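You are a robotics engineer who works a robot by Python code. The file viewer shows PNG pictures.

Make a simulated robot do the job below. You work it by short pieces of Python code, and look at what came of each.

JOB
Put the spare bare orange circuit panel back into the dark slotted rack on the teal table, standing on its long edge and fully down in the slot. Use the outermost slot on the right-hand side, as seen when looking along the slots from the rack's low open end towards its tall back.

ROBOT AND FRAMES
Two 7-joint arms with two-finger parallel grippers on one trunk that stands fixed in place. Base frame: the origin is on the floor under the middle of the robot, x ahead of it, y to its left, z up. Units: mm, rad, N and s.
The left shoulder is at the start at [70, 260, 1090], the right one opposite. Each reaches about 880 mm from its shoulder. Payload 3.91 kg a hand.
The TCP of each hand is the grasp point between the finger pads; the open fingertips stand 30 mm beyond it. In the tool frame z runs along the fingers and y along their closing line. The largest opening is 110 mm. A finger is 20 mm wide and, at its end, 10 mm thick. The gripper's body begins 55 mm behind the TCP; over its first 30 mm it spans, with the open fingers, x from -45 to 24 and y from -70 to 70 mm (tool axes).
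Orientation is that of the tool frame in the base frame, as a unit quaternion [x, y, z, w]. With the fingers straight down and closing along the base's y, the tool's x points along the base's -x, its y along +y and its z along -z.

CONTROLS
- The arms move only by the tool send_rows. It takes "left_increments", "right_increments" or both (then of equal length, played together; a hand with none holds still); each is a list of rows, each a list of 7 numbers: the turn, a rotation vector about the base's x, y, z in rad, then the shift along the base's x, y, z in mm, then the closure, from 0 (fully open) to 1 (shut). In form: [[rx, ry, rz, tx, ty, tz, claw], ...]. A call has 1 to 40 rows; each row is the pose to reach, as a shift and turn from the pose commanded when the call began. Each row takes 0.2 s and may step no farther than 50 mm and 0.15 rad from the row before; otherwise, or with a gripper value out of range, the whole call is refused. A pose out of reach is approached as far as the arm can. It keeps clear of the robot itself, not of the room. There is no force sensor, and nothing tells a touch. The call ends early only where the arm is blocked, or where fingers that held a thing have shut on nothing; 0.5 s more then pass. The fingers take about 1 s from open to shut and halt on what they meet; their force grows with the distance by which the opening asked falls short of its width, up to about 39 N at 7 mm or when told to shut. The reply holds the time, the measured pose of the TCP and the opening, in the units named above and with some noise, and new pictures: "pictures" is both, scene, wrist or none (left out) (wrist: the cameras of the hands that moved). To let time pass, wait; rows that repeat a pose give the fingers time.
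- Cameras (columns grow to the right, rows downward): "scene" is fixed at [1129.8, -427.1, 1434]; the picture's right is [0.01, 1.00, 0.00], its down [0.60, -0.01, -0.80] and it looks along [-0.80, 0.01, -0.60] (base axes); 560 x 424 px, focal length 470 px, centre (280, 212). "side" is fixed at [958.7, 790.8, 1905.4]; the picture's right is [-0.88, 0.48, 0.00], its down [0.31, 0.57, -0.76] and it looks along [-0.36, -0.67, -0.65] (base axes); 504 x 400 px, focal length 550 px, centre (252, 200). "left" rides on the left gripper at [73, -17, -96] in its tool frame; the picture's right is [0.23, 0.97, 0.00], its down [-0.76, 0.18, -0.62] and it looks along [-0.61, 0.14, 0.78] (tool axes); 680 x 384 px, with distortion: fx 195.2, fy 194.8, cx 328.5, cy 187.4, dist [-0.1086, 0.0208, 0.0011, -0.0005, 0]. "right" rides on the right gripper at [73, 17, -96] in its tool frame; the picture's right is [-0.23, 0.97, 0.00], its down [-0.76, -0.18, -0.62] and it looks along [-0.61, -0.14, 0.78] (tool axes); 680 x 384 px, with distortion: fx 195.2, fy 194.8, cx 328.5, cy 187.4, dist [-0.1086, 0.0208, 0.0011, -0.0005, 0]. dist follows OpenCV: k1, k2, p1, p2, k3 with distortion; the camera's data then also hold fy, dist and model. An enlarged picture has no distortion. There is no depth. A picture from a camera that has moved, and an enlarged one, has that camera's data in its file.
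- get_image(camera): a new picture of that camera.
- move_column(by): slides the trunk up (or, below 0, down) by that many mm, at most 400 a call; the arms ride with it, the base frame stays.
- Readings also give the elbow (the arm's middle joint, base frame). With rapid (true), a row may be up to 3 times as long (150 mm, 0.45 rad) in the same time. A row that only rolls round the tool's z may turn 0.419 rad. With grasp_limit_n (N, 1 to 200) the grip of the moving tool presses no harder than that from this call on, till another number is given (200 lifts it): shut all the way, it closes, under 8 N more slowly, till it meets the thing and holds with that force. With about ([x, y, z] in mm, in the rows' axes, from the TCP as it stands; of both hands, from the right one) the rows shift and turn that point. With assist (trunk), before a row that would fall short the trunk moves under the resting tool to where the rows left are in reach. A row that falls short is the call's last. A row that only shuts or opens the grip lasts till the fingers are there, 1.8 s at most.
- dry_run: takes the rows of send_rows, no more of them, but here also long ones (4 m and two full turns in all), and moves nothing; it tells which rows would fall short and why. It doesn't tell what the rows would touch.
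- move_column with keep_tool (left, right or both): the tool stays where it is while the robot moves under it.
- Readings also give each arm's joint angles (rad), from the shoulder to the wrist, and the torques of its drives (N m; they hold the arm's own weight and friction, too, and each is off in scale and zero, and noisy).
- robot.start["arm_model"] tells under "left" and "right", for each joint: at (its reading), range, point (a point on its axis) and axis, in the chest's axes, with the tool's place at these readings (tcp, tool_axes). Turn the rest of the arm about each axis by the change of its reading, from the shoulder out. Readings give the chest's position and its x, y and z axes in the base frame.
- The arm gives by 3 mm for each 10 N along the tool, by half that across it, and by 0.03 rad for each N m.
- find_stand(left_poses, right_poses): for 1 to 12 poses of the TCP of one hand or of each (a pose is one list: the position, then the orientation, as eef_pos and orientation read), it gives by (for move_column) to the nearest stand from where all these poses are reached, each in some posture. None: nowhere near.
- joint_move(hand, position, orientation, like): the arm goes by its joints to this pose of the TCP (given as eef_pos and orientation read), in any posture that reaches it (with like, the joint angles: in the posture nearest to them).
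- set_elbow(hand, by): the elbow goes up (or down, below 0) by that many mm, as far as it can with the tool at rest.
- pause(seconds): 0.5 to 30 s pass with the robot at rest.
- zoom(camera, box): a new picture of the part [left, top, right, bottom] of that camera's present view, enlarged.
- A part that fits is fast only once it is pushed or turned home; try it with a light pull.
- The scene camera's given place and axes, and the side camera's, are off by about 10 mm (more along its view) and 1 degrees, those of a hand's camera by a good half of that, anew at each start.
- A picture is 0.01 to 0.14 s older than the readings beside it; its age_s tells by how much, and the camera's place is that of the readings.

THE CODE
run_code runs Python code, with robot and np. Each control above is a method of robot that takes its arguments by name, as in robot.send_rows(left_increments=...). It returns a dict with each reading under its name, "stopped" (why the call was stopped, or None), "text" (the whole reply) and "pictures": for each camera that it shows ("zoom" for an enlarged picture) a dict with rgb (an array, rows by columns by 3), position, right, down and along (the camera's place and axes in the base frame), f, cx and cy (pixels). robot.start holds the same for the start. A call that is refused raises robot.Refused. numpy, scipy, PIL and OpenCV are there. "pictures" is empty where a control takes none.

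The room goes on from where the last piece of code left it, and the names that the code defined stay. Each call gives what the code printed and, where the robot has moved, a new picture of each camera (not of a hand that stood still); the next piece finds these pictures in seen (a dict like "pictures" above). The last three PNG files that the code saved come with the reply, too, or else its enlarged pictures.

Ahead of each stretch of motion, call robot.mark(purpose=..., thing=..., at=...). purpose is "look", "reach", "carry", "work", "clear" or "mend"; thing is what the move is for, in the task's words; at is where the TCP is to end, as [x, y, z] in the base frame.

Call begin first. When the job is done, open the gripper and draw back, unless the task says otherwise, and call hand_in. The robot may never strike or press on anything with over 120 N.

Request:
begin()

```text
The code runs in /workdir/runs/start0.
clock: 0.0
left_eef_pos: [454.9, -49.4, 1077.7]
left_orientation: [-0.001, 1.0, 0.0, 0.0]
left_gripper_width: 109.8
left_joint angles: [2.499, -0.166, -2.072, 1.541, -0.881, 0.93, -2.906]
left_joint torques: [18.94, 5.31, 4.87, -8.47, 0.31, 0.17, 0.24]
left_elbow: [304.2, 169.3, 1376.9]
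right_eef_pos: [413.5, -478.9, 980.8]
right_orientation: [0.0, 1.0, 0.0, 0.0]
right_gripper_width: 109.9
right_joint angles: [-0.368, 2.25, 0.304, 2.005, -1.145, 0.499, 2.347]
right_joint torques: [12.28, 13.26, 6.73, -2.55, 0.07, 0.1, -0.14]
right_elbow: [185.6, -548.0, 1310.3]
trunk travel left (down, up): [-600.0, 340.0]
chest position: [0.7, -0.4, 1090.4]
chest axes: [[1.0, -0.0004, -0.0001], [0.0004, 1.0, 0.0003], [0.0001, -0.0003, 1.0]]
at 0 s; pictures: scene, right, left, side
```

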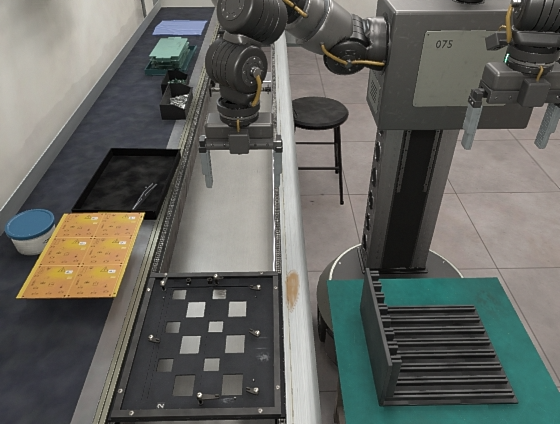

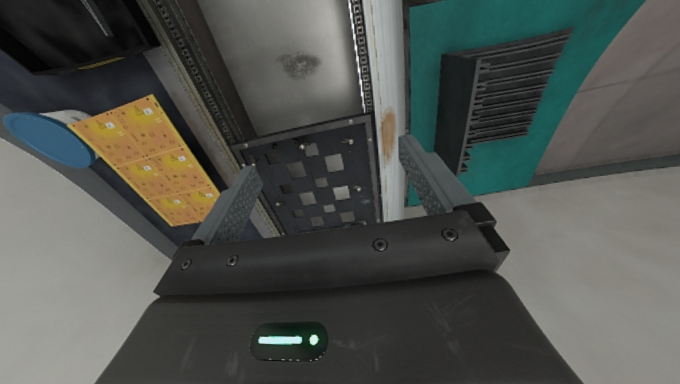

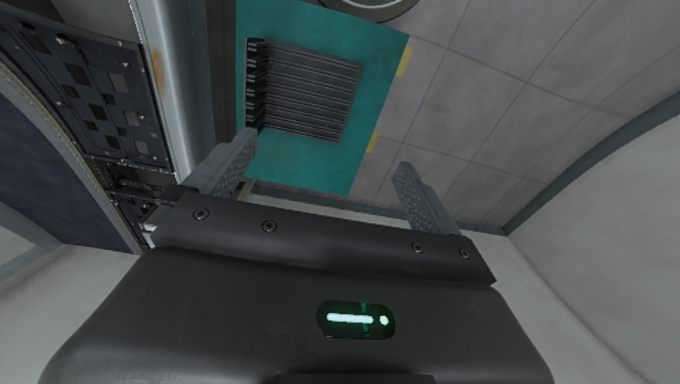

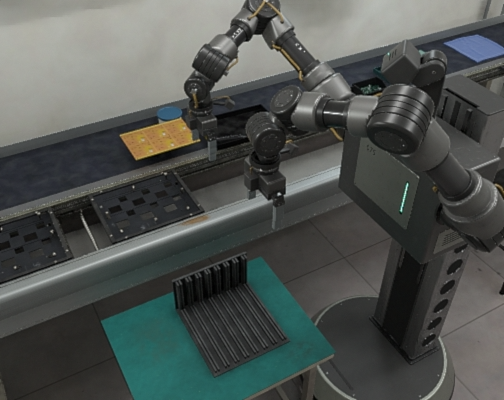

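```python
from PIL import Image
import json
print(robot.start.keys())
print(robot.start['text'])
print(json.dumps(robot.start['arm_model'],default=lambda o:np.array(o).tolist()))
for k,p in robot.start['pictures'].items():
    print(k,{a:(b if a!='rgb' else b.shape) for a,b in p.items()})
def Z(cam,box,name):
    r=robot.zoom(camera=cam,box=box); p=r['pictures']['zoom']
    Image.fromarray(p['rgb']).save(name+'.png'); print(name,{a:(b if a!='rgb' else b.shape) for a,b in p.items()})
    return p
z1=Z('scene',[0,180,170,320],'z1')
z2=Z('side',[105,90,225,180],'z2')
z3=Z('right',[50,70,250,250],'z3')
```

```text
dict_keys(['stopped', 'text', 'clock', 'left_eef_pos', 'left_orientation', 'left_gripper_width', 'left_joint angles', 'left_joint torques', 'left_elbow', 'right_eef_pos', 'right_orientation', 'right_gripper_width', 'right_joint angles', 'right_joint torques', 'right_elbow', 'trunk travel left (down, up)', 'chest position', 'chest axes', 'pictures', 'arm_model'])
clock: 0.0
left_eef_pos: [454.9, -49.4, 1077.7]
left_orientation: [-0.001, 1.0, 0.0, 0.0]
left_gripper_width: 109.8
left_joint angles: [2.499, -0.166, -2.072, 1.541, -0.881, 0.93, -2.906]
left_joint torques: [18.94, 5.31, 4.87, -8.47, 0.31, 0.17, 0.24]
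left_elbow: [304.2, 169.3, 1376.9]
right_eef_pos: [413.5, -478.9, 980.8]
right_orientation: [0.0, 1.0, 0.0, 0.0]
right_gripper_width: 109.9
right_joint angles: [-0.368, 2.25, 0.304, 2.005, -1.145, 0.499, 2.347]
right_joint torques: [12.28, 13.26, 6.73, -2.55, 0.07, 0.1, -0.14]
right_elbow: [185.6, -548.0, 1310.3]
trunk travel left (down, up): [-600.0, 340.0]
chest position: [0.7, -0.4, 1090.4]
chest axes: [[1.0, -0.0004, -0.0001], [0.0004, 1.0, 0.0003], [0.0001, -0.0003, 1.0]]
{"left": {"at": [2.49966, -0.16563, -2.07223, 1.54182, -0.88139, 0.93009, -2.90597], "range": [[-1.15192, 2.96706], [-0.40143, 2.56563], [-2.56563, 2.56563], [0.03491, 2.51327], [-1.46608, 1.46608], [-2.00713, 2.00713], [-3.00197, 3.00197]], "point": [[69.8, 188.1, 0.0], [69.8, 260.4, 0.0], [136.9, 241.7, 89.7], [302.5, 171.3, 286.5], [393.8, -34.8, 223.1], [454.2, -49.3, 176.7], [454.2, -49.3, 121.7]], "axis": [[0.0, -1.0, 0.0003], [-0.801, 0.0002, 0.5986], [-0.5904, 0.1647, -0.7901], [0.7499, 0.474, -0.4616], [-0.5816, 0.1396, -0.8014], [0.2336, 0.9723, -0.0001], [0.0004, 0.0, 1.0]], "slides": [false, false, false, false, false, false, false], "tcp": [454.1, -49.3, -13.3], "tool_axes": [[-1.0, 0.0001, 0.0004], [0.0001, 1.0, 0.0], [-0.0004, 0.0, -1.0]]}, "right": {"at": [-0.36809, 2.25043, 0.30334, 2.00608, -1.14563, 0.49864, 2.34834], "range": [[-1.15192, 2.96706], [-0.40143, 2.56563], [-2.56563, 2.56563], [0.03491, 2.51327], [-1.46608, 1.46608], [-2.00713, 2.00713], [-3.00197, 3.00197]], "point": [[69.8, -187.5, 0.1], [69.8, -259.9, 0.1], [95.5, -348.2, 66.7], [185.6, -548.3, 218.2], [387.5, -452.1, 149.0], [413.5, -478.6, 80.9], [413.6, -478.6, 25.9]], "axis": [[0.0, -1.0, 0.0003], [-0.9331, 0.0001, 0.3597], [0.2261, -0.7777, 0.5866], [-0.0117, 0.6, 0.7999], [0.6157, -0.626, 0.4785], [0.7129, 0.7012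, 0.0], [0.0003, -0.0002, -1.0]], "slides": [false, false, false, false, false, false, false], "tcp": [413.6, -478.6, -109.1], "tool_axes": [[-1.0, 0.0004, -0.0003], [0.0004, 1.0, -0.0002], [0.0003, -0.0002, -1.0]]}}
scene {'position': array([1129.8, -427.1, 1434. ]), 'right': array([0.0126, 0.9999, 0.    ]), 'down': array([ 0.603 , -0.0076, -0.7977]), 'along': array([-0.7976,  0.0101, -0.6031]), 'f': 470.0, 'cx': 280.0, 'cy': 212.0, 'age_s': 0.027, 'rgb': (424, 560, 3)}
right {'position': array([ 340.7, -461.7, 1076.4]), 'right': array([0.2273, 0.9739, 0.    ]), 'down': array([ 0.7614, -0.1777,  0.6236]), 'along': array([ 0.6072, -0.1417, -0.7818]), 'f': 195.2, 'cx': 328.5, 'cy': 187.4, 'fy': 194.8, 'dist': array([-0.1086,  0.0208,  0.0011, -0.0005,  0.    ]), 'model': 'radial', 'age_s': 0.039, 'rgb': (384, 680, 3)}
left {'position': array([ 383.5,  -68.9, 1173.4]), 'right': array([-0.2277,  0.9738,  0.0015]), 'down': array([0.7623, 0.1773, 0.6224]), 'along': array([ 0.6057,  0.1429, -0.7827]), 'f': 195.2, 'cx': 328.5, 'cy': 187.4, 'fy': 194.8, 'dist': array([-0.1086,  0.0208,  0.0011, -0.0005,  0.    ]), 'model': 'radial', 'age_s': 0.04, 'rgb': (384, 680, 3)}
side {'position': array([ 958.7,  790.8, 1905.4]), 'right': array([-0.8774,  0.4798,  0.    ]), 'down': array([ 0.3116,  0.5698, -0.7604]), 'along': array([-0.3648, -0.6671, -0.6495]), 'f': 549.5, 'cx': 252.0, 'cy': 200.0, 'age_s': 0.035, 'rgb': (400, 504, 3)}
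z1 {'position': array([1129.8, -427.1, 1434. ]), 'right': array([0.0126, 0.9999, 0.    ]), 'down': array([ 0.603 , -0.0076, -0.7977]), 'along': array([-0.7976,  0.0101, -0.6031]), 'f': 1423.4, 'cx': 848.0, 'cy': 96.9, 'age_s': 0.027, 'rgb': (424, 560, 3)}
z2 {'position': array([ 958.7,  790.8, 1905.4]), 'right': array([-0.8774,  0.4798,  0.    ]), 'down': array([ 0.3116,  0.5698, -0.7604]), 'along': array([-0.3648, -0.6671, -0.6495]), 'f': 2307.9, 'cx': 617.4, 'cy': 473.0, 'age_s': 0.035, 'rgb': (400, 504, 3)}
z3 {'position': array([ 340.7, -461.7, 1076.4]), 'right': array([0.2273, 0.9739, 0.    ]), 'down': array([ 0.7614, -0.1777,  0.6236]), 'along': array([ 0.6072, -0.1417, -0.7818]), 'f': 359.8, 'cx': 711.9, 'cy': 251.9, 'age_s': 0.039, 'rgb': (385, 680, 3)}
at 0 s; pictures: z1.png, z2.png, z3.png
```

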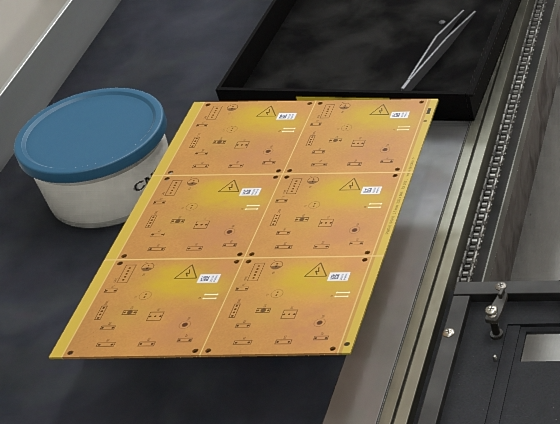

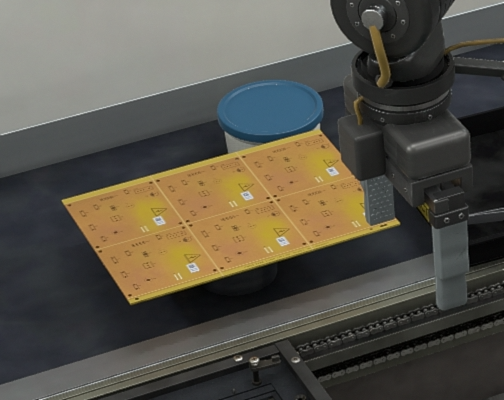

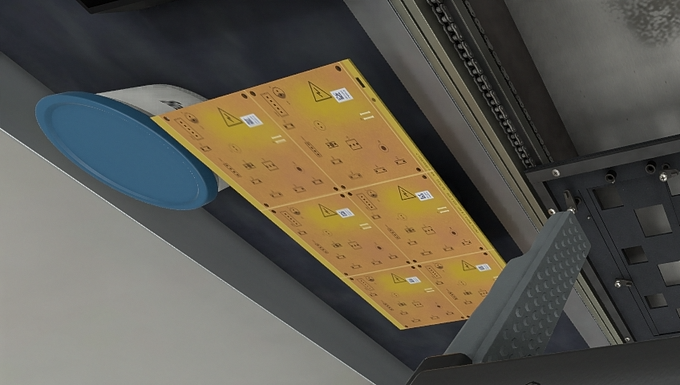

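```python
z4=Z('scene',[345,255,535,415],'z4')
z5=Z('side',[160,240,310,385],'z5')
z6=Z('left',[230,25,380,150],'z6')
```

```text
z4 {'position': array([1129.8, -427.1, 1434. ]), 'right': array([0.0126, 0.9999, 0.    ]), 'down': array([ 0.603 , -0.0076, -0.7977]), 'along': array([-0.7976,  0.0101, -0.6031]), 'f': 1245.5, 'cx': -144.0, 'cy': -113.9, 'age_s': 0.027, 'rgb': (424, 560, 3)}
z5 {'position': array([ 958.7,  790.8, 1905.4]), 'right': array([-0.8774,  0.4798,  0.    ]), 'down': array([ 0.3116,  0.5698, -0.7604]), 'along': array([-0.3648, -0.6671, -0.6495]), 'f': 1515.8, 'cx': 298.9, 'cy': -110.3, 'age_s': 0.035, 'rgb': (400, 504, 3)}
z6 {'position': array([ 383.5,  -68.9, 1173.4]), 'right': array([-0.2277,  0.9738,  0.0015]), 'down': array([0.7623, 0.1773, 0.6224]), 'along': array([ 0.6057,  0.1429, -0.7827]), 'f': 523.6, 'cx': 411.0, 'cy': 486.0, 'age_s': 0.04, 'rgb': (385, 680, 3)}
at 0 s; pictures: z4.png, z5.png, z6.png
```

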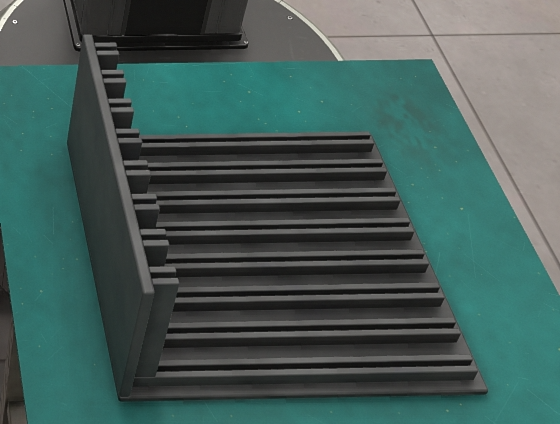

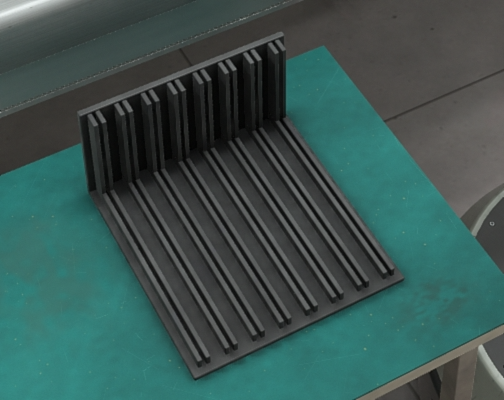

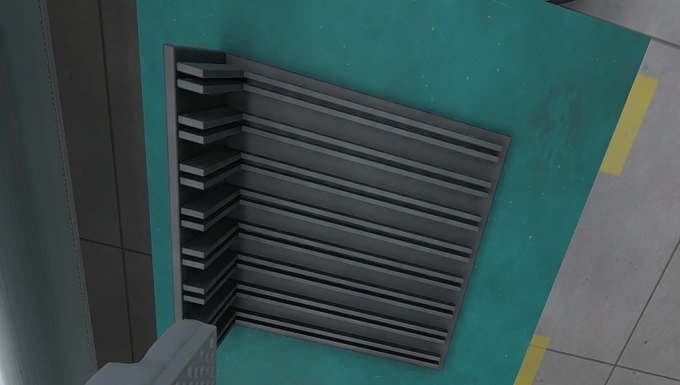

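```python
import cv2
np.set_printoptions(precision=2,suppress=True,linewidth=150)
def ray(p,uv):
    if 'dist' in p and p['dist'] is not None:
        K=np.array([[p['f'],0,p['cx']],[0,p['fy'],p['cy']],[0,0,1]])
        a,b=cv2.undistortPointsIter(np.array([[uv]],float),K,np.array(p['dist']),None,None,(3,100,1e-9))[0,0]
    else:
        a=(uv[0]-p['cx'])/p['f']; b=(uv[1]-p['cy'])/p['f']
    d=a*p['right']+b*p['down']+p['along']
    return np.array(p['position'],float),d/np.linalg.norm(d)
def tri(*obs):
    A=np.zeros((3,3));b=np.zeros(3);rs=[]
    for p,uv in obs:
        o,d=ray(p,uv);M=np.eye(3)-np.outer(d,d);A+=M;b+=M@o;rs.append((o,M))
    X=np.linalg.solve(A,b)
    return X,np.array([np.linalg.norm(M@(X-o)) for o,M in rs])
def onz(p,uv,z):
    o,d=ray(p,uv);return o+d*(z-o[2])/d[2]
def proj(p,X):
    v=np.array(X,float)-p['position'];a=v@p['right']/(v@p['along']);b=v@p['down']/(v@p['along'])
    if 'dist' in p:
        k1,k2,p1,p2,k3=p['dist'];r2=a*a+b*b;s=1+k1*r2+k2*r2*r2
        a,b=a*s+2*p1*a*b+p2*(r2+2*a*a),b*s+p1*(r2+2*b*b)+2*p2*a*b
        return np.array([p['cx']+p['f']*a,p['cy']+p['fy']*b])
    return np.array([p['cx']+p['f']*a,p['cy']+p['f']*b])
print('panel')
print(tri((z1,(438,99)),(z2,(400,222)),(z3,(349,59))))
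print(tri((z1,(193,101)),(z3,(151,118))))
print(tri((z1,(50,357)),(z2,(62,200)),(z3,(401,329))))
print(tri((z1,(351,353)),(z2,(130,303))))
print('rack')
print(tri((z4,(371,133)),(z5,(403,277)),(z6,(511,136))))
print(tri((z4,(487,390)),(z5,(194,377)),(z6,(442,369))))
print(tri((z4,(83,35)),(z5,(282,32)),(z6,(164,45))))
print(tri((z4,(143,292)),(z5,(78,112))))
print('table',tri((z4,(432,59)),(z6,(650,38))))
z7=Z('right',[430,15,590,185],'z7')
z8=Z('side',[125,125,205,180],'z8')
z9=Z('scene',[355,262,445,330],'z9')
```

```text
panel
(array([ 338.95, -700.42,  822.24]), array([12.24, 13.89,  6.15]))
(array([ 330.52, -873.43,  822.72]), array([7.35, 7.35]))
(array([ 574.88, -873.05,  817.7 ]), array([12.32, 13.14,  3.82]))
(array([ 581.89, -694.99,  828.68]), array([11.46, 11.46]))
rack
(array([411.56,  31.31, 604.67]), array([11.36, 13.87,  3.09]))
(array([648.95,  32.6 , 600.88]), array([10.  , 12.02,  3.35]))
(array([ 410.86, -230.94,  724.31]), array([11.67, 13.08,  3.5 ]))
(array([ 651.98, -229.83,  726.2 ]), array([11.08, 11.08]))
table (array([319.35, 114.15, 616.83]), array([1.43, 1.43]))
z7 {'position': array([ 340.7, -461.7, 1076.4]), 'right': array([0.23, 0.97, 0.  ]), 'down': array([ 0.76, -0.18,  0.62]), 'along': array([ 0.61, -0.14, -0.78]), 'f': 376.5, 'cx': -56.0, 'cy': 389.7, 'age_s': 0.039, 'rgb': (385, 680, 3)}
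z8 {'position': array([ 958.7,  790.8, 1905.4]), 'right': array([-0.88,  0.48,  0.  ]), 'down': array([ 0.31,  0.57, -0.76]), 'along': array([-0.36, -0.67, -0.65]), 'f': 3461.8, 'cx': 800.1, 'cy': 499.2, 'age_s': 0.035, 'rgb': (400, 504, 3)}
z9 {'position': array([1129.8, -427.1, 1434. ]), 'right': array([0.01, 1.  , 0.  ]), 'down': array([ 0.6 , -0.01, -0.8 ]), 'along': array([-0.8 ,  0.01, -0.6 ]), 'f': 2924.5, 'cx': -466.7, 'cy': -310.7, 'age_s': 0.027, 'rgb': (424, 560, 3)}
at 0 s; pictures: z7.png, z8.png, z9.png
```

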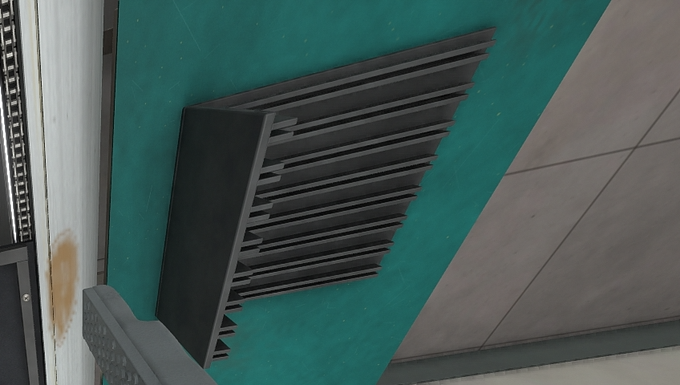

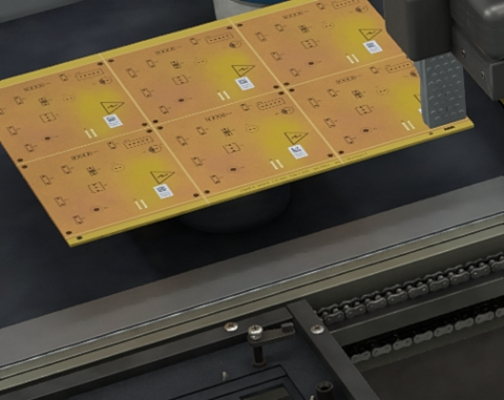

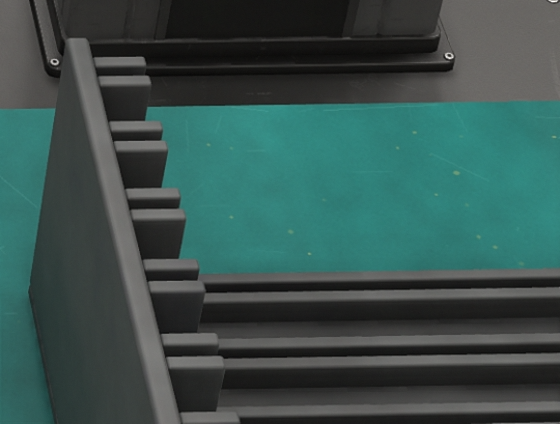

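```python
g1=Z('scene',[185,90,305,195],'g1')
g2=Z('scene',[450,10,560,160],'g2')
g3=Z('side',[170,80,250,170],'g3')
```

```text
g1 {'position': array([1129.8, -427.1, 1434. ]), 'right': array([0.01, 1.  , 0.  ]), 'down': array([ 0.6 , -0.01, -0.8 ]), 'along': array([-0.8 ,  0.01, -0.6 ]), 'f': 1897.9, 'cx': 421.3, 'cy': 492.6, 'age_s': 0.027, 'rgb': (424, 560, 3)}
g2 {'position': array([1129.8, -427.1, 1434. ]), 'right': array([0.01, 1.  , 0.  ]), 'down': array([ 0.6 , -0.01, -0.8 ]), 'along': array([-0.8 ,  0.01, -0.6 ]), 'f': 1328.6, 'cx': -231.5, 'cy': 571.0, 'age_s': 0.027, 'rgb': (424, 560, 3)}
g3 {'position': array([ 958.7,  790.8, 1905.4]), 'right': array([-0.88,  0.48,  0.  ]), 'down': array([ 0.31,  0.57, -0.76]), 'along': array([-0.36, -0.67, -0.65]), 'f': 2442.2, 'cx': 438.7, 'cy': 533.3, 'age_s': 0.035, 'rgb': (400, 504, 3)}
at 0 s; pictures: g1.png, g2.png, g3.png
```

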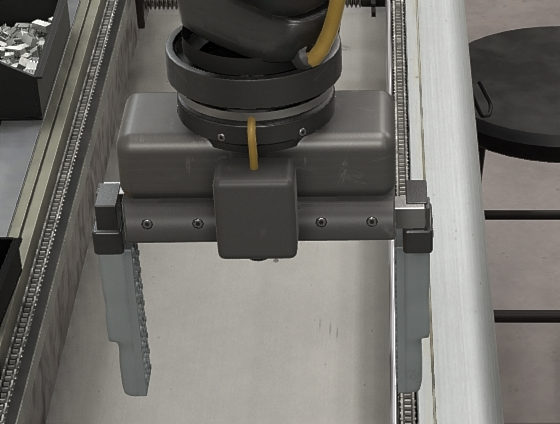

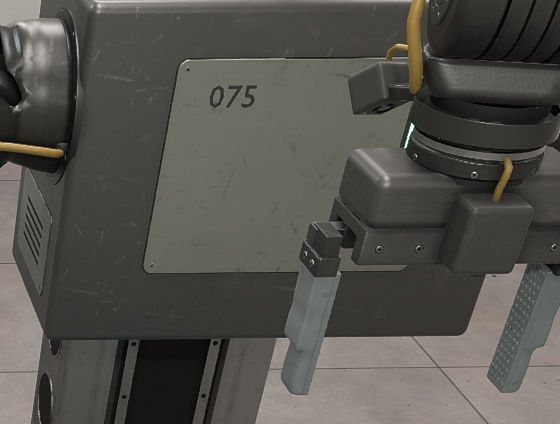

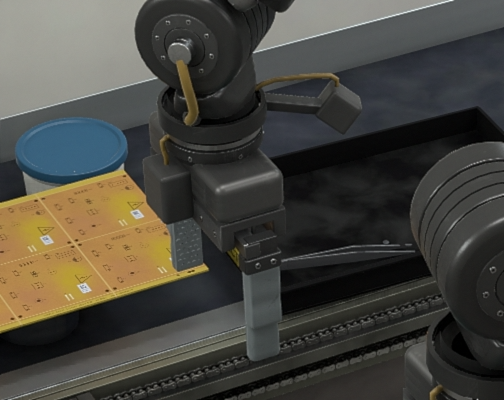

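```python
g4=Z('side',[225,140,315,235],'g4')
g5=Z('right',[150,110,530,310],'g5')
g6=Z('left',[140,110,520,310],'g6')
```

```text
g4 {'position': array([ 958.7,  790.8, 1905.4]), 'right': array([-0.88,  0.48,  0.  ]), 'down': array([ 0.31,  0.57, -0.76]), 'along': array([-0.36, -0.67, -0.65]), 'f': 2313.7, 'cx': 176.2, 'cy': 252.6, 'age_s': 0.035, 'rgb': (400, 504, 3)}
g5 {'position': array([ 340.7, -461.7, 1076.4]), 'right': array([0.23, 0.97, 0.  ]), 'down': array([ 0.76, -0.18,  0.62]), 'along': array([ 0.61, -0.14, -0.78]), 'f': 305.6, 'cx': 316.1, 'cy': 151.4, 'age_s': 0.039, 'rgb': (385, 680, 3)}
g6 {'position': array([ 383.5,  -68.9, 1173.4]), 'right': array([-0.23,  0.97,  0.  ]), 'down': array([0.76, 0.18, 0.62]), 'along': array([ 0.61,  0.14, -0.78]), 'f': 305.6, 'cx': 336.1, 'cy': 151.4, 'age_s': 0.04, 'rgb': (385, 680, 3)}
at 0 s; pictures: g4.png, g5.png, g6.png
```

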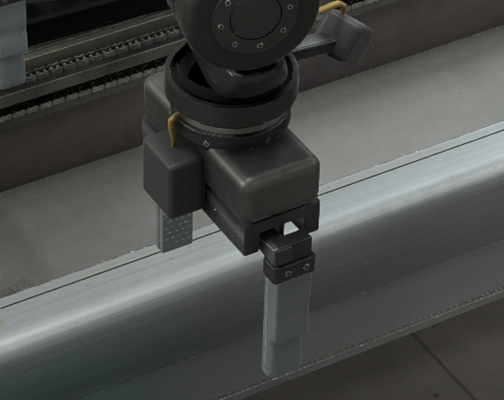

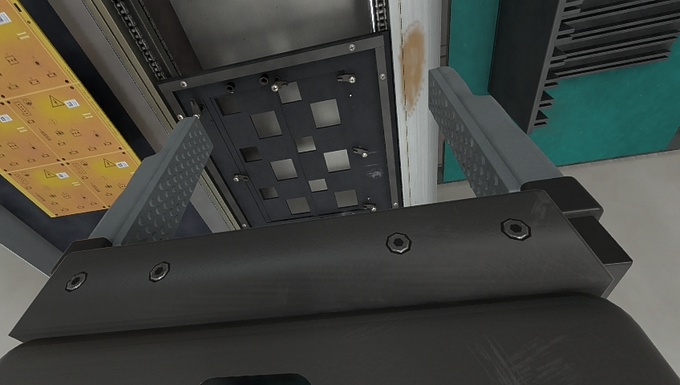

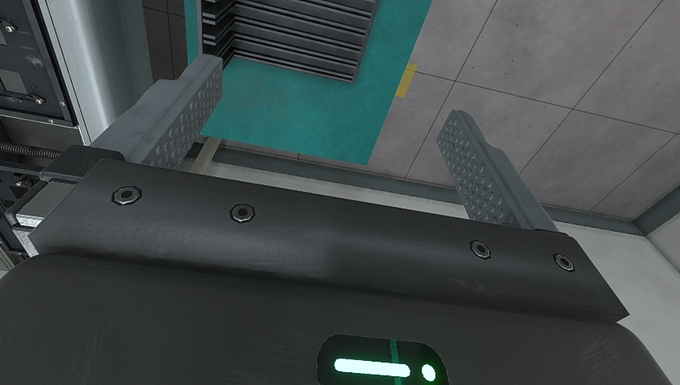

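```python
import time
def mosaic(cam,box,s=6):
    W,H,f0={'scene':(560,424,470.),'side':(504,400,549.5),'left':(680,384,195.2),'right':(680,384,195.2)}[cam]
    k=0.92 if cam in('scene','side') else 0.8
    tw,th=W/s*k,H/s*k
    nx=int(np.ceil((box[2]-box[0])/tw));ny=int(np.ceil((box[3]-box[1])/th))
    xs=np.linspace(box[0],box[2],nx+1);ys=np.linspace(box[1],box[3],ny+1)
    ts=[]
    for j in range(ny):
        for i in range(nx):
            b=[max(0,int(xs[i])-1),max(0,int(ys[j])-1),min(W,int(xs[i+1])+2),min(H,int(ys[j+1])+2)]
            ts.append(robot.zoom(camera=cam,box=b)['pictures']['zoom'])
    F=f0*s
    a0=min((0-t['cx'])/t['f'] for t in ts);a1=max((t['rgb'].shape[1]-t['cx'])/t['f'] for t in ts)
    b0=min((0-t['cy'])/t['f'] for t in ts);b1=max((t['rgb'].shape[0]-t['cy'])/t['f'] for t in ts)
    cx=float(np.round(-a0*F));cy=float(np.round(-b0*F));w=int((a1-a0)*F);h=int((b1-b0)*F)
    acc=np.zeros((h,w,3),np.float32);wt=np.zeros((h,w),np.float32)
    for t in ts:
        q=F/t['f']
        # continuous coords: pixel centre = index+0.5
        M=np.array([[q,0,cx-q*t['cx']+0.5*q-0.5],[0,q,cy-q*t['cy']+0.5*q-0.5]])
        hh,ww=t['rgb'].shape[:2]
        m=np.minimum.outer(np.minimum(np.arange(hh),np.arange(hh)[::-1]),np.minimum(np.arange(ww),np.arange(ww)[::-1])).astype(np.float32)
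        m=np.clip(m-1,0,20)
        x0=max(0,int(M[0,2]));y0=max(0,int(M[1,2]));x1=min(w,int(M[0,2]+q*ww)+1);y1=min(h,int(M[1,2]+q*hh)+1)
        M[0,2]-=x0;M[1,2]-=y0
        mm=cv2.warpAffine(m,M,(x1-x0,y1-y0));im=cv2.warpAffine(t['rgb'].astype(np.float32),M,(x1-x0,y1-y0),flags=cv2.INTER_CUBIC,borderMode=cv2.BORDER_REPLICATE)
        acc[y0:y1,x0:x1]+=im*mm[...,None];wt[y0:y1,x0:x1]+=mm
    rgb=np.clip(acc/np.maximum(wt,1e-6)[...,None],0,255).astype(np.uint8)
    o={k:np.mean([t[k] for t in ts],0) for k in('position','right','down','along')}
    o.update(f=F,cx=cx,cy=cy,rgb=rgb);return o
t=time.time()
Ms=mosaic('scene',[0,0,560,424]);print(time.time()-t,Ms['rgb'].shape,Ms['cx'],Ms['cy'])
Image.fromarray(Ms['rgb']).resize((Ms['rgb'].shape[1]//3,Ms['rgb'].shape[0]//3),Image.LANCZOS).save('Ms.png')
```

```text
25.215523719787598 (2544, 3359, 3) 1680.0 1272.0
at 0 s; pictures: Ms.png
```

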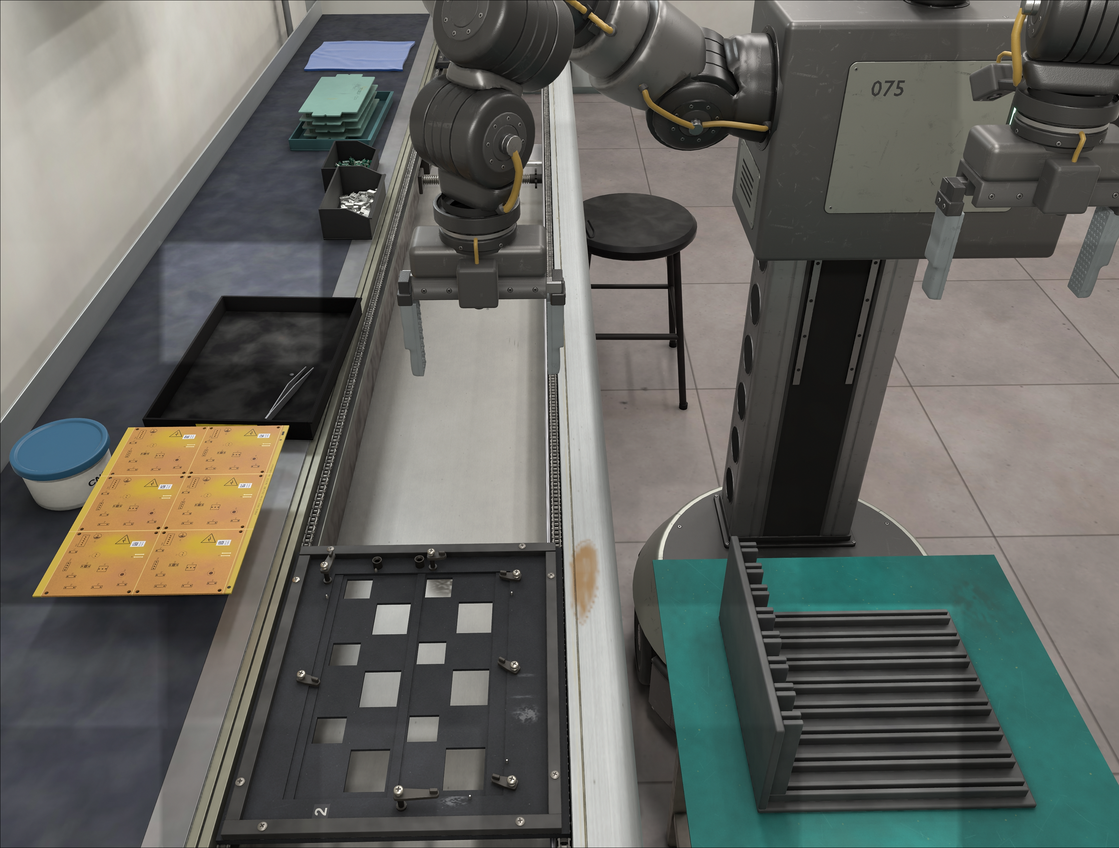

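```python
t=time.time()
Md=mosaic('side',[0,70,400,400]);print(time.time()-t,Md['rgb'].shape,Md['cx'],Md['cy'])
Mr=mosaic('right',[50,10,590,280],5);print(time.time()-t,Mr['rgb'].shape,Mr['cx'],Mr['cy'])
Ml=mosaic('left',[20,5,500,270],5);print(time.time()-t,Ml['rgb'].shape,Ml['cx'],Ml['cy'])
def sv(p,name,d=1):
    Image.fromarray(p['rgb']).resize((p['rgb'].shape[1]//d,p['rgb'].shape[0]//d),Image.LANCZOS).save(name+'.png')
sv(Md,'Md',2);sv(Mr,'Mr',3);sv(Ml,'Ml',3)
```

```text
16.69536256790161 (1985, 2421, 3) 1512.0 786.0
33.32564973831177 (1637, 3164, 3) 1623.0 1059.0
49.12898063659668 (1568, 2844, 3) 1791.0 1076.0
at 0 s; pictures: Md.png, Mr.png, Ml.png
```

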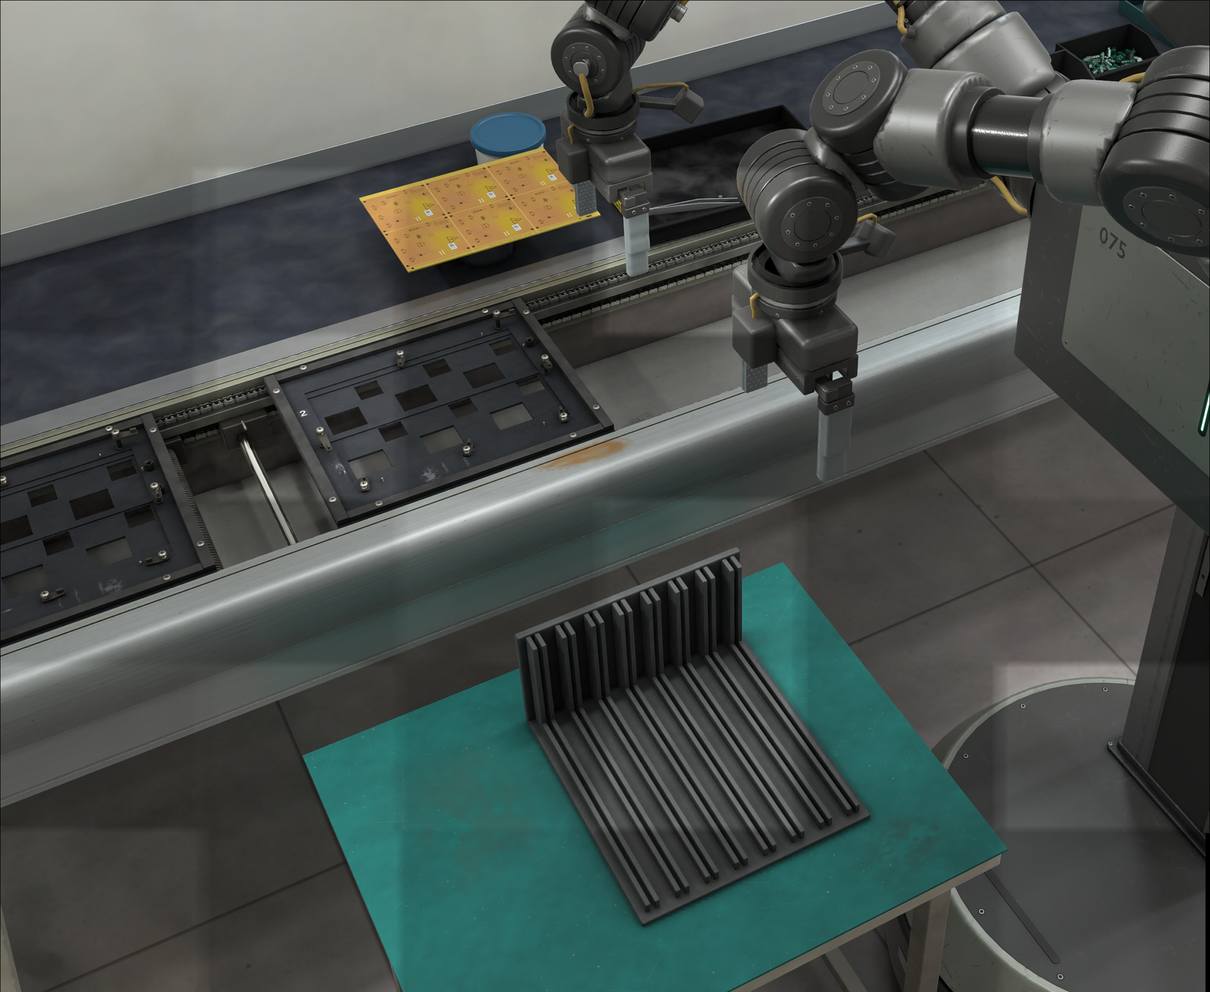

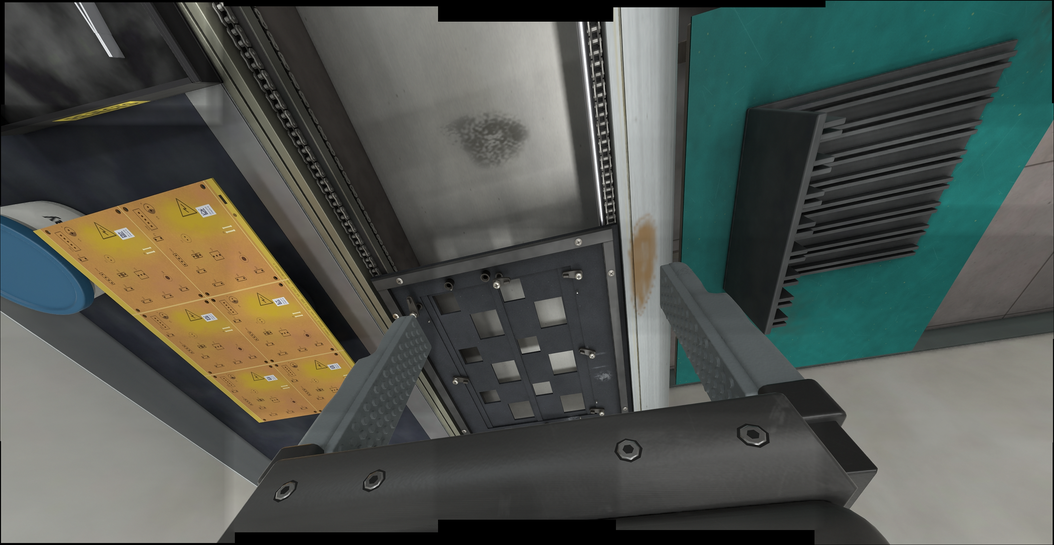

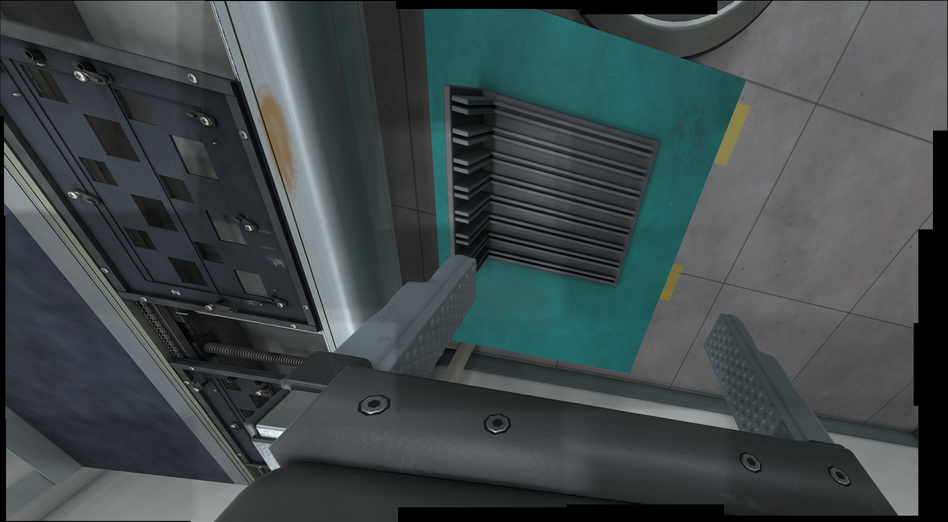

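```python
from PIL import ImageDraw
CAM={'s':Ms,'d':Md,'r':Mr,'l':Ml};SC={k:CAM[k]['rgb'].shape[1]/(CAM[k]['rgb'].shape[1]//d) for k,d in zip('sdrl',(3,2,3,3))}
SCy={k:CAM[k]['rgb'].shape[0]/(CAM[k]['rgb'].shape[0]//d) for k,d in zip('sdrl',(3,2,3,3))}
raw={'s1':dict(s=(330.5,551),d=(517,308),r=(400,281)),
's2':dict(s=(522,546.5),d=(596.5,407.5),r=(578.5,242),l=(192.5,78)),
's3':dict(s=(551,576),d=(574,435),r=(611.5,273),l=(243,134.5)),
's4':dict(s=(555,774),d=(378,503),r=(624,410),l=(305,308)),
's5':dict(s=(520,821),d=(334,500),l=(293,327)),
's6':dict(s=(263,826),d=(276,391),l=(143,300)),
's7':dict(s=(240,781),d=(307,368),l=(105,270)),
's8':dict(s=(299,581),d=(483,314)),
'c1':dict(s=(326,565),d=(497,314)),
'c2':dict(s=(432,552),d=(546,358),r=(497,285),l=(81,75)),
'c3':dict(s=(516,573),d=(564,414),r=(578,275),l=(208,120)),
'c4':dict(s=(515,664),d=(466,448),r=(592,355),l=(249,227)),
'c5':dict(s=(513,780),d=(365,483),r=(602,413),l=(281,304)),
'c6':dict(s=(399,792),d=(320,431),l=(209,308)),
'c7':dict(s=(301,675),d=(400,354),r=(456,381),l=(73,195))}
OB={(n,c):np.array([uv[0]*SC[c],uv[1]*SCy[c]]) for n,v in raw.items() for c,uv in v.items()}
def montage(keys,name,h=20,z=3,cols=10,OBS=None):
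    OBS=OBS or OB
    S=2*h*z;im=Image.new('RGB',(cols*S,int(np.ceil(len(keys)/cols))*S))
    for i,k in enumerate(keys):
        u,v=OBS[k];M=np.array([[z,0,S/2-z*u+0.5*z-0.5],[0,z,S/2-z*v+0.5*z-0.5]])
        c=cv2.warpAffine(CAM[k[1]]['rgb'],M,(S,S),flags=cv2.INTER_CUBIC).astype(float)
        c=np.clip((c/ max(np.percentile(c,99.5),1))**0.8*255,0,255).astype(np.uint8)
        t=Image.fromarray(c);d=ImageDraw.Draw(t)
        d.line([S/2-6,S/2,S/2+6,S/2],fill='red');d.line([S/2,S/2-6,S/2,S/2+6],fill='red');d.text((2,2),k[0]+' '+k[1],fill='cyan');d.rectangle([0,0,S,S],outline='white')
        im.paste(t,((i%cols)*S,(i//cols)*S))
    im.save(name+'.png')
montage(list(OB),'m1')
```

```text
at 0 s; pictures: m1.png
```

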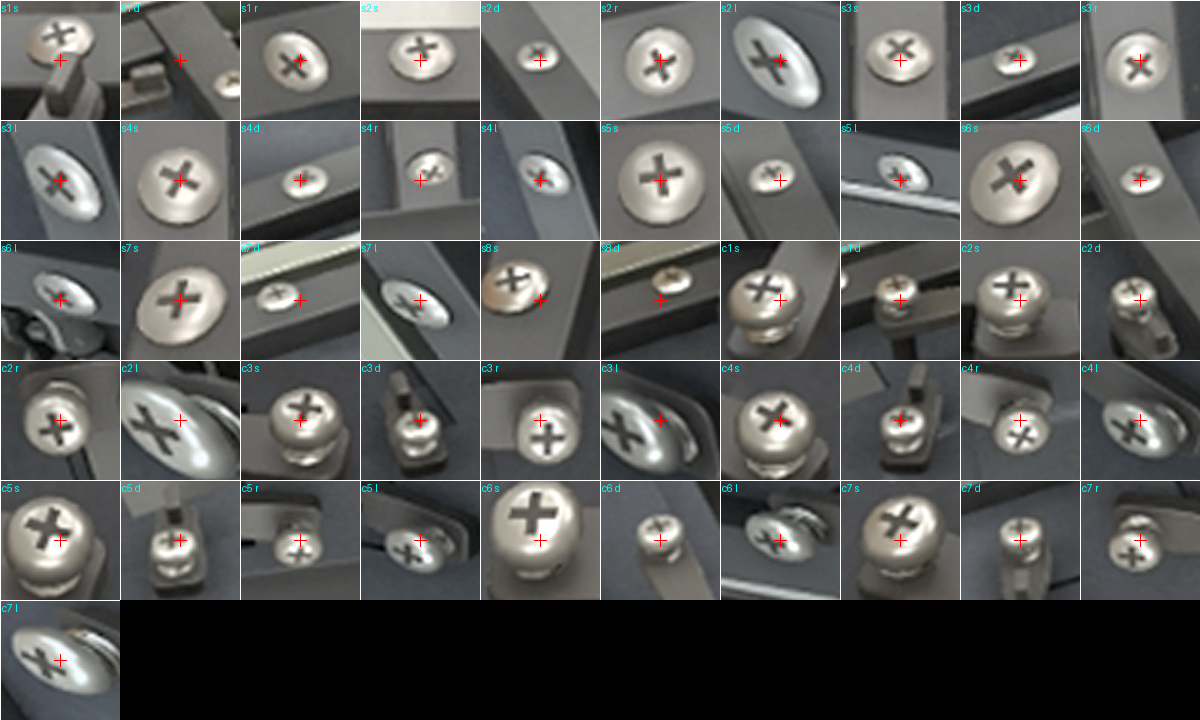

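```python
def fix(keys,pts,h=20,z=3,cols=10):
    S=2*h*z
    for i,(k,p) in enumerate(zip(keys,pts)):
        if p is None: del OB[k];continue
        OB[k]=OB[k]+(np.array(p)+0.5-np.array([(i%cols+.5)*S,(i//cols+.5)*S]))/z
fix(list(OB),[(60,35),(231,81),(293,66),(422,48),(538,53),(660,64),(769,64),(901,49),(1015,55),(1139,67),
(55,182),(179,178),(305,178),(430,173),(540,178),(660,175),(772,173),(900,175),(1012,175),(1141,176),
(60,298),(179,299),(278,293),(409,307),(511,279),(672,277),(764,288),(896,285),(1012,285),(1132,289),
(56,429),(154,432),(305,404),(419,421),(547,438),(623,430),(772,417),(901,417),(1022,437),(1127,432),
(47,528),(173,539),(299,555),(406,554),(533,512),(660,525),(768,539),(899,521),(1020,528),(1131,557),(41,662)])
raw2={'pA':dict(s=(289.5,425.5),d=(600,215),r=(213,178)),
'pB':dict(s=(127.5,427),d=(541,148),r=(35,231)),
'pC':dict(s=(33,596),d=(359,198),r=(260,421.5)),
'pD':dict(s=(232,593),d=(407.5,272)),
'tA':dict(s=(653,560),d=(782,563),r=(692,16)),
'tB':dict(s=(995,555),d=(1007,851),l=(746,80)),
'rA':dict(s=(948,610.5),d=(871,815),l=(659,141)),
'rB':dict(s=(1036,804),d=(643.5,923),l=(616,285.5)),
'rC':dict(s=(731,537),d=(738,547),l=(444,85),r=(817,113)),
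'rD':dict(s=(776,730),d=(515,634),r=(765,333)),
'Rg1':dict(s=(424,291)),'Rg2':dict(s=(449,290.5)),'Rg3':dict(s=(510,290)),'Rg4':dict(s=(535.5,289.5)),
'Lg1':dict(s=(992,196)),'Lg2':dict(s=(1020,196)),'Lg3':dict(s=(1116,195)),
'Rf1':dict(r=(285,491)),'Rf2':dict(r=(374,480)),'Rf3':dict(r=(628,450)),'Rf4':dict(r=(753,435)),
'Lf1':dict(l=(374,404)),'Lf2':dict(l=(497,424)),'Lf3':dict(l=(750,463)),'Lf4':dict(l=(839,476)),
'Rh1':dict(d=(631,211)),'Rh2':dict(d=(641,208)),'Lh1':dict(d=(835,406)),'Lh2':dict(d=(846,402)),
'b1':dict(d=(1112,746),s=(851,538))}
k2=[]
for n,v in raw2.items():
    for c,uv in v.items():
        OB[(n,c)]=np.array([uv[0]*SC[c],uv[1]*SCy[c]]);k2.append((n,c))
montage(k2,'m2')
def crop(p,box,name,z=1,gamma=1):
    a=p['rgb'][box[1]:box[3],box[0]:box[2]]
    if gamma!=1:a=((a/255.)**gamma*255).astype(np.uint8)
    a=cv2.resize(a,None,fx=z,fy=z,interpolation=cv2.INTER_CUBIC)
    q=dict(p);q.update(rgb=a,f=p['f']*z,cx=(p['cx']-box[0])*z,cy=(p['cy']-box[1])*z)
    if name:Image.fromarray(a).save(name+'.png')
    return q
```

```text
at 0 s; pictures: m2.png
```

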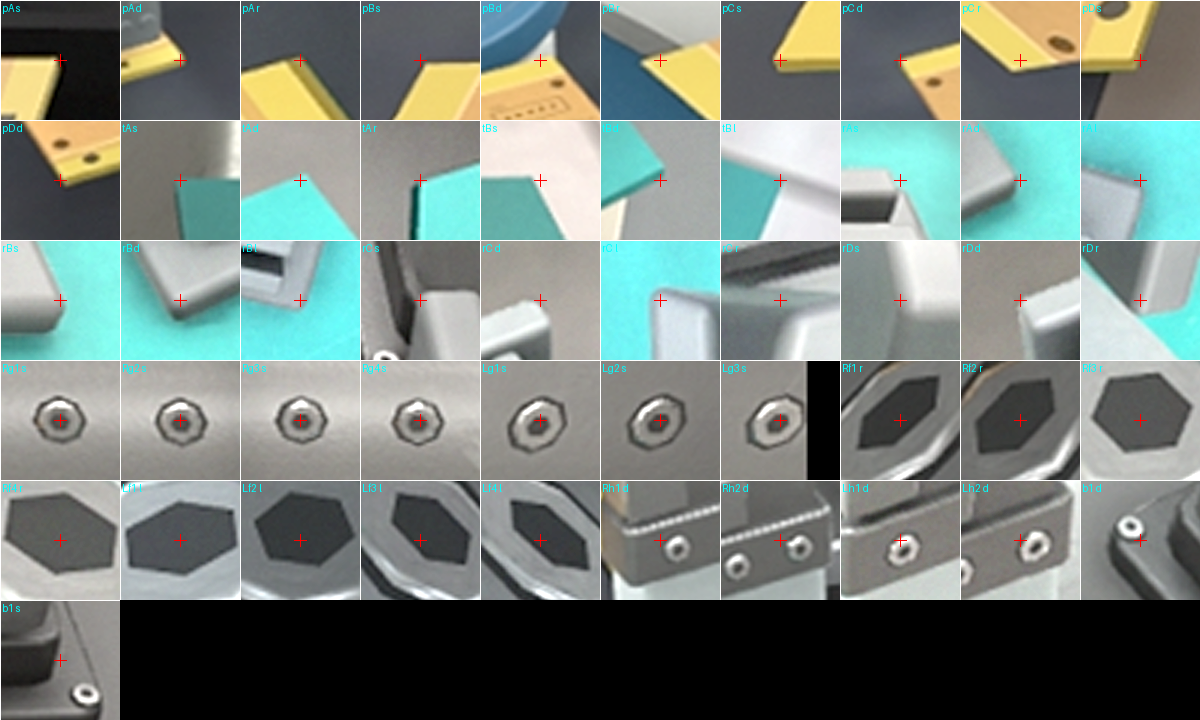

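```python
fix(k2,[(59,57),(184,58),(299,58),(425,63),(559,58),(641,63),(775,59),(900,61),(1012,70),(1136,59),
(65,178),(180,178),(307,174),(419,182),(532,177),(665,167),(783,183),None,(1016,178),(1144,182),
(62,306),(176,304),(307,308),(418,291),(540,298),(652,288),(786,311),(907,316),(1019,303),(1139,314),
(59,422),(180,424),(301,421),(417,423),(538,425),(658,423),(776,423),(899,412),(1015,416),(1141,412),
(60,533),(181,538),(305,530),(431,529),(550,536),(677,548),(799,548),(904,551),(1035,546),(1130,526),(86,692)])
from scipy.spatial.transform import Rotation as Rot
from scipy.optimize import least_squares
S0=robot.start
def pose(r,h): return np.array(r[h+'_eef_pos'],float),Rot.from_quat(r[h+'_orientation']).as_matrix()
TR=pose(S0,'right');TL=pose(S0,'left')
def Rof(p):
    R=np.array([p['right'],p['down'],p['along']]).T;U,_,V=np.linalg.svd(R);return U@V
def corr(p,d):
    R0=Rof(p);R=R0@Rot.from_rotvec(d[:3]).as_matrix();q=dict(p)
    q.update(position=p['position']+R0@d[3:6],right=R[:,0],down=R[:,1],along=R[:,2]);return q
for c,T in (('r',TR),('l',TL)):
    print(T[1].T@(CAM[c]['position']-T[0]),(T[1].T@Rof(CAM[c])).T.round(4).tolist())
r=robot.get_image(camera='right');print(r.keys(),r['text'])
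# finger crops
ims=[crop(Ms,[1150,980,1350,1180],None,2),crop(Ms,[1570,980,1770,1180],None,2),crop(Ms,[2720,740,2920,940],None,2),crop(Ms,[3150,740,3350,940],None,2),
crop(Md,[1070,300,1270,500],None,2),crop(Md,[1170,400,1370,600],None,2),crop(Md,[1410,650,1610,850],None,2),crop(Md,[1570,800,1770,1000],None,2),
crop(Mr,[1130,900,1330,1100],None,2),crop(Mr,[1930,750,2130,950],None,2),crop(Ml,[1280,730,1480,930],None,2),crop(Ml,[2070,900,2270,1100],None,2)]
Image.fromarray(np.vstack([np.hstack([q['rgb'] for q in ims[i*4:i*4+4]]) for i in range(3)])).save('fing.png')
```

```text
[ 72.8  17.2 -95.6] [[-0.2273, 0.9738, -0.0], [-0.7613, -0.1777, -0.6235], [-0.6072, -0.1417, 0.7818]]
[ 71.44 -19.36 -95.7 ] [[0.2258, 0.9742, -0.0015], [-0.7627, 0.1758, -0.6224], [-0.6061, 0.1417, 0.7827]]
dict_keys(['stopped', 'text', 'taken', 'pictures']) taken
at 0 s; pictures: fing.png
```

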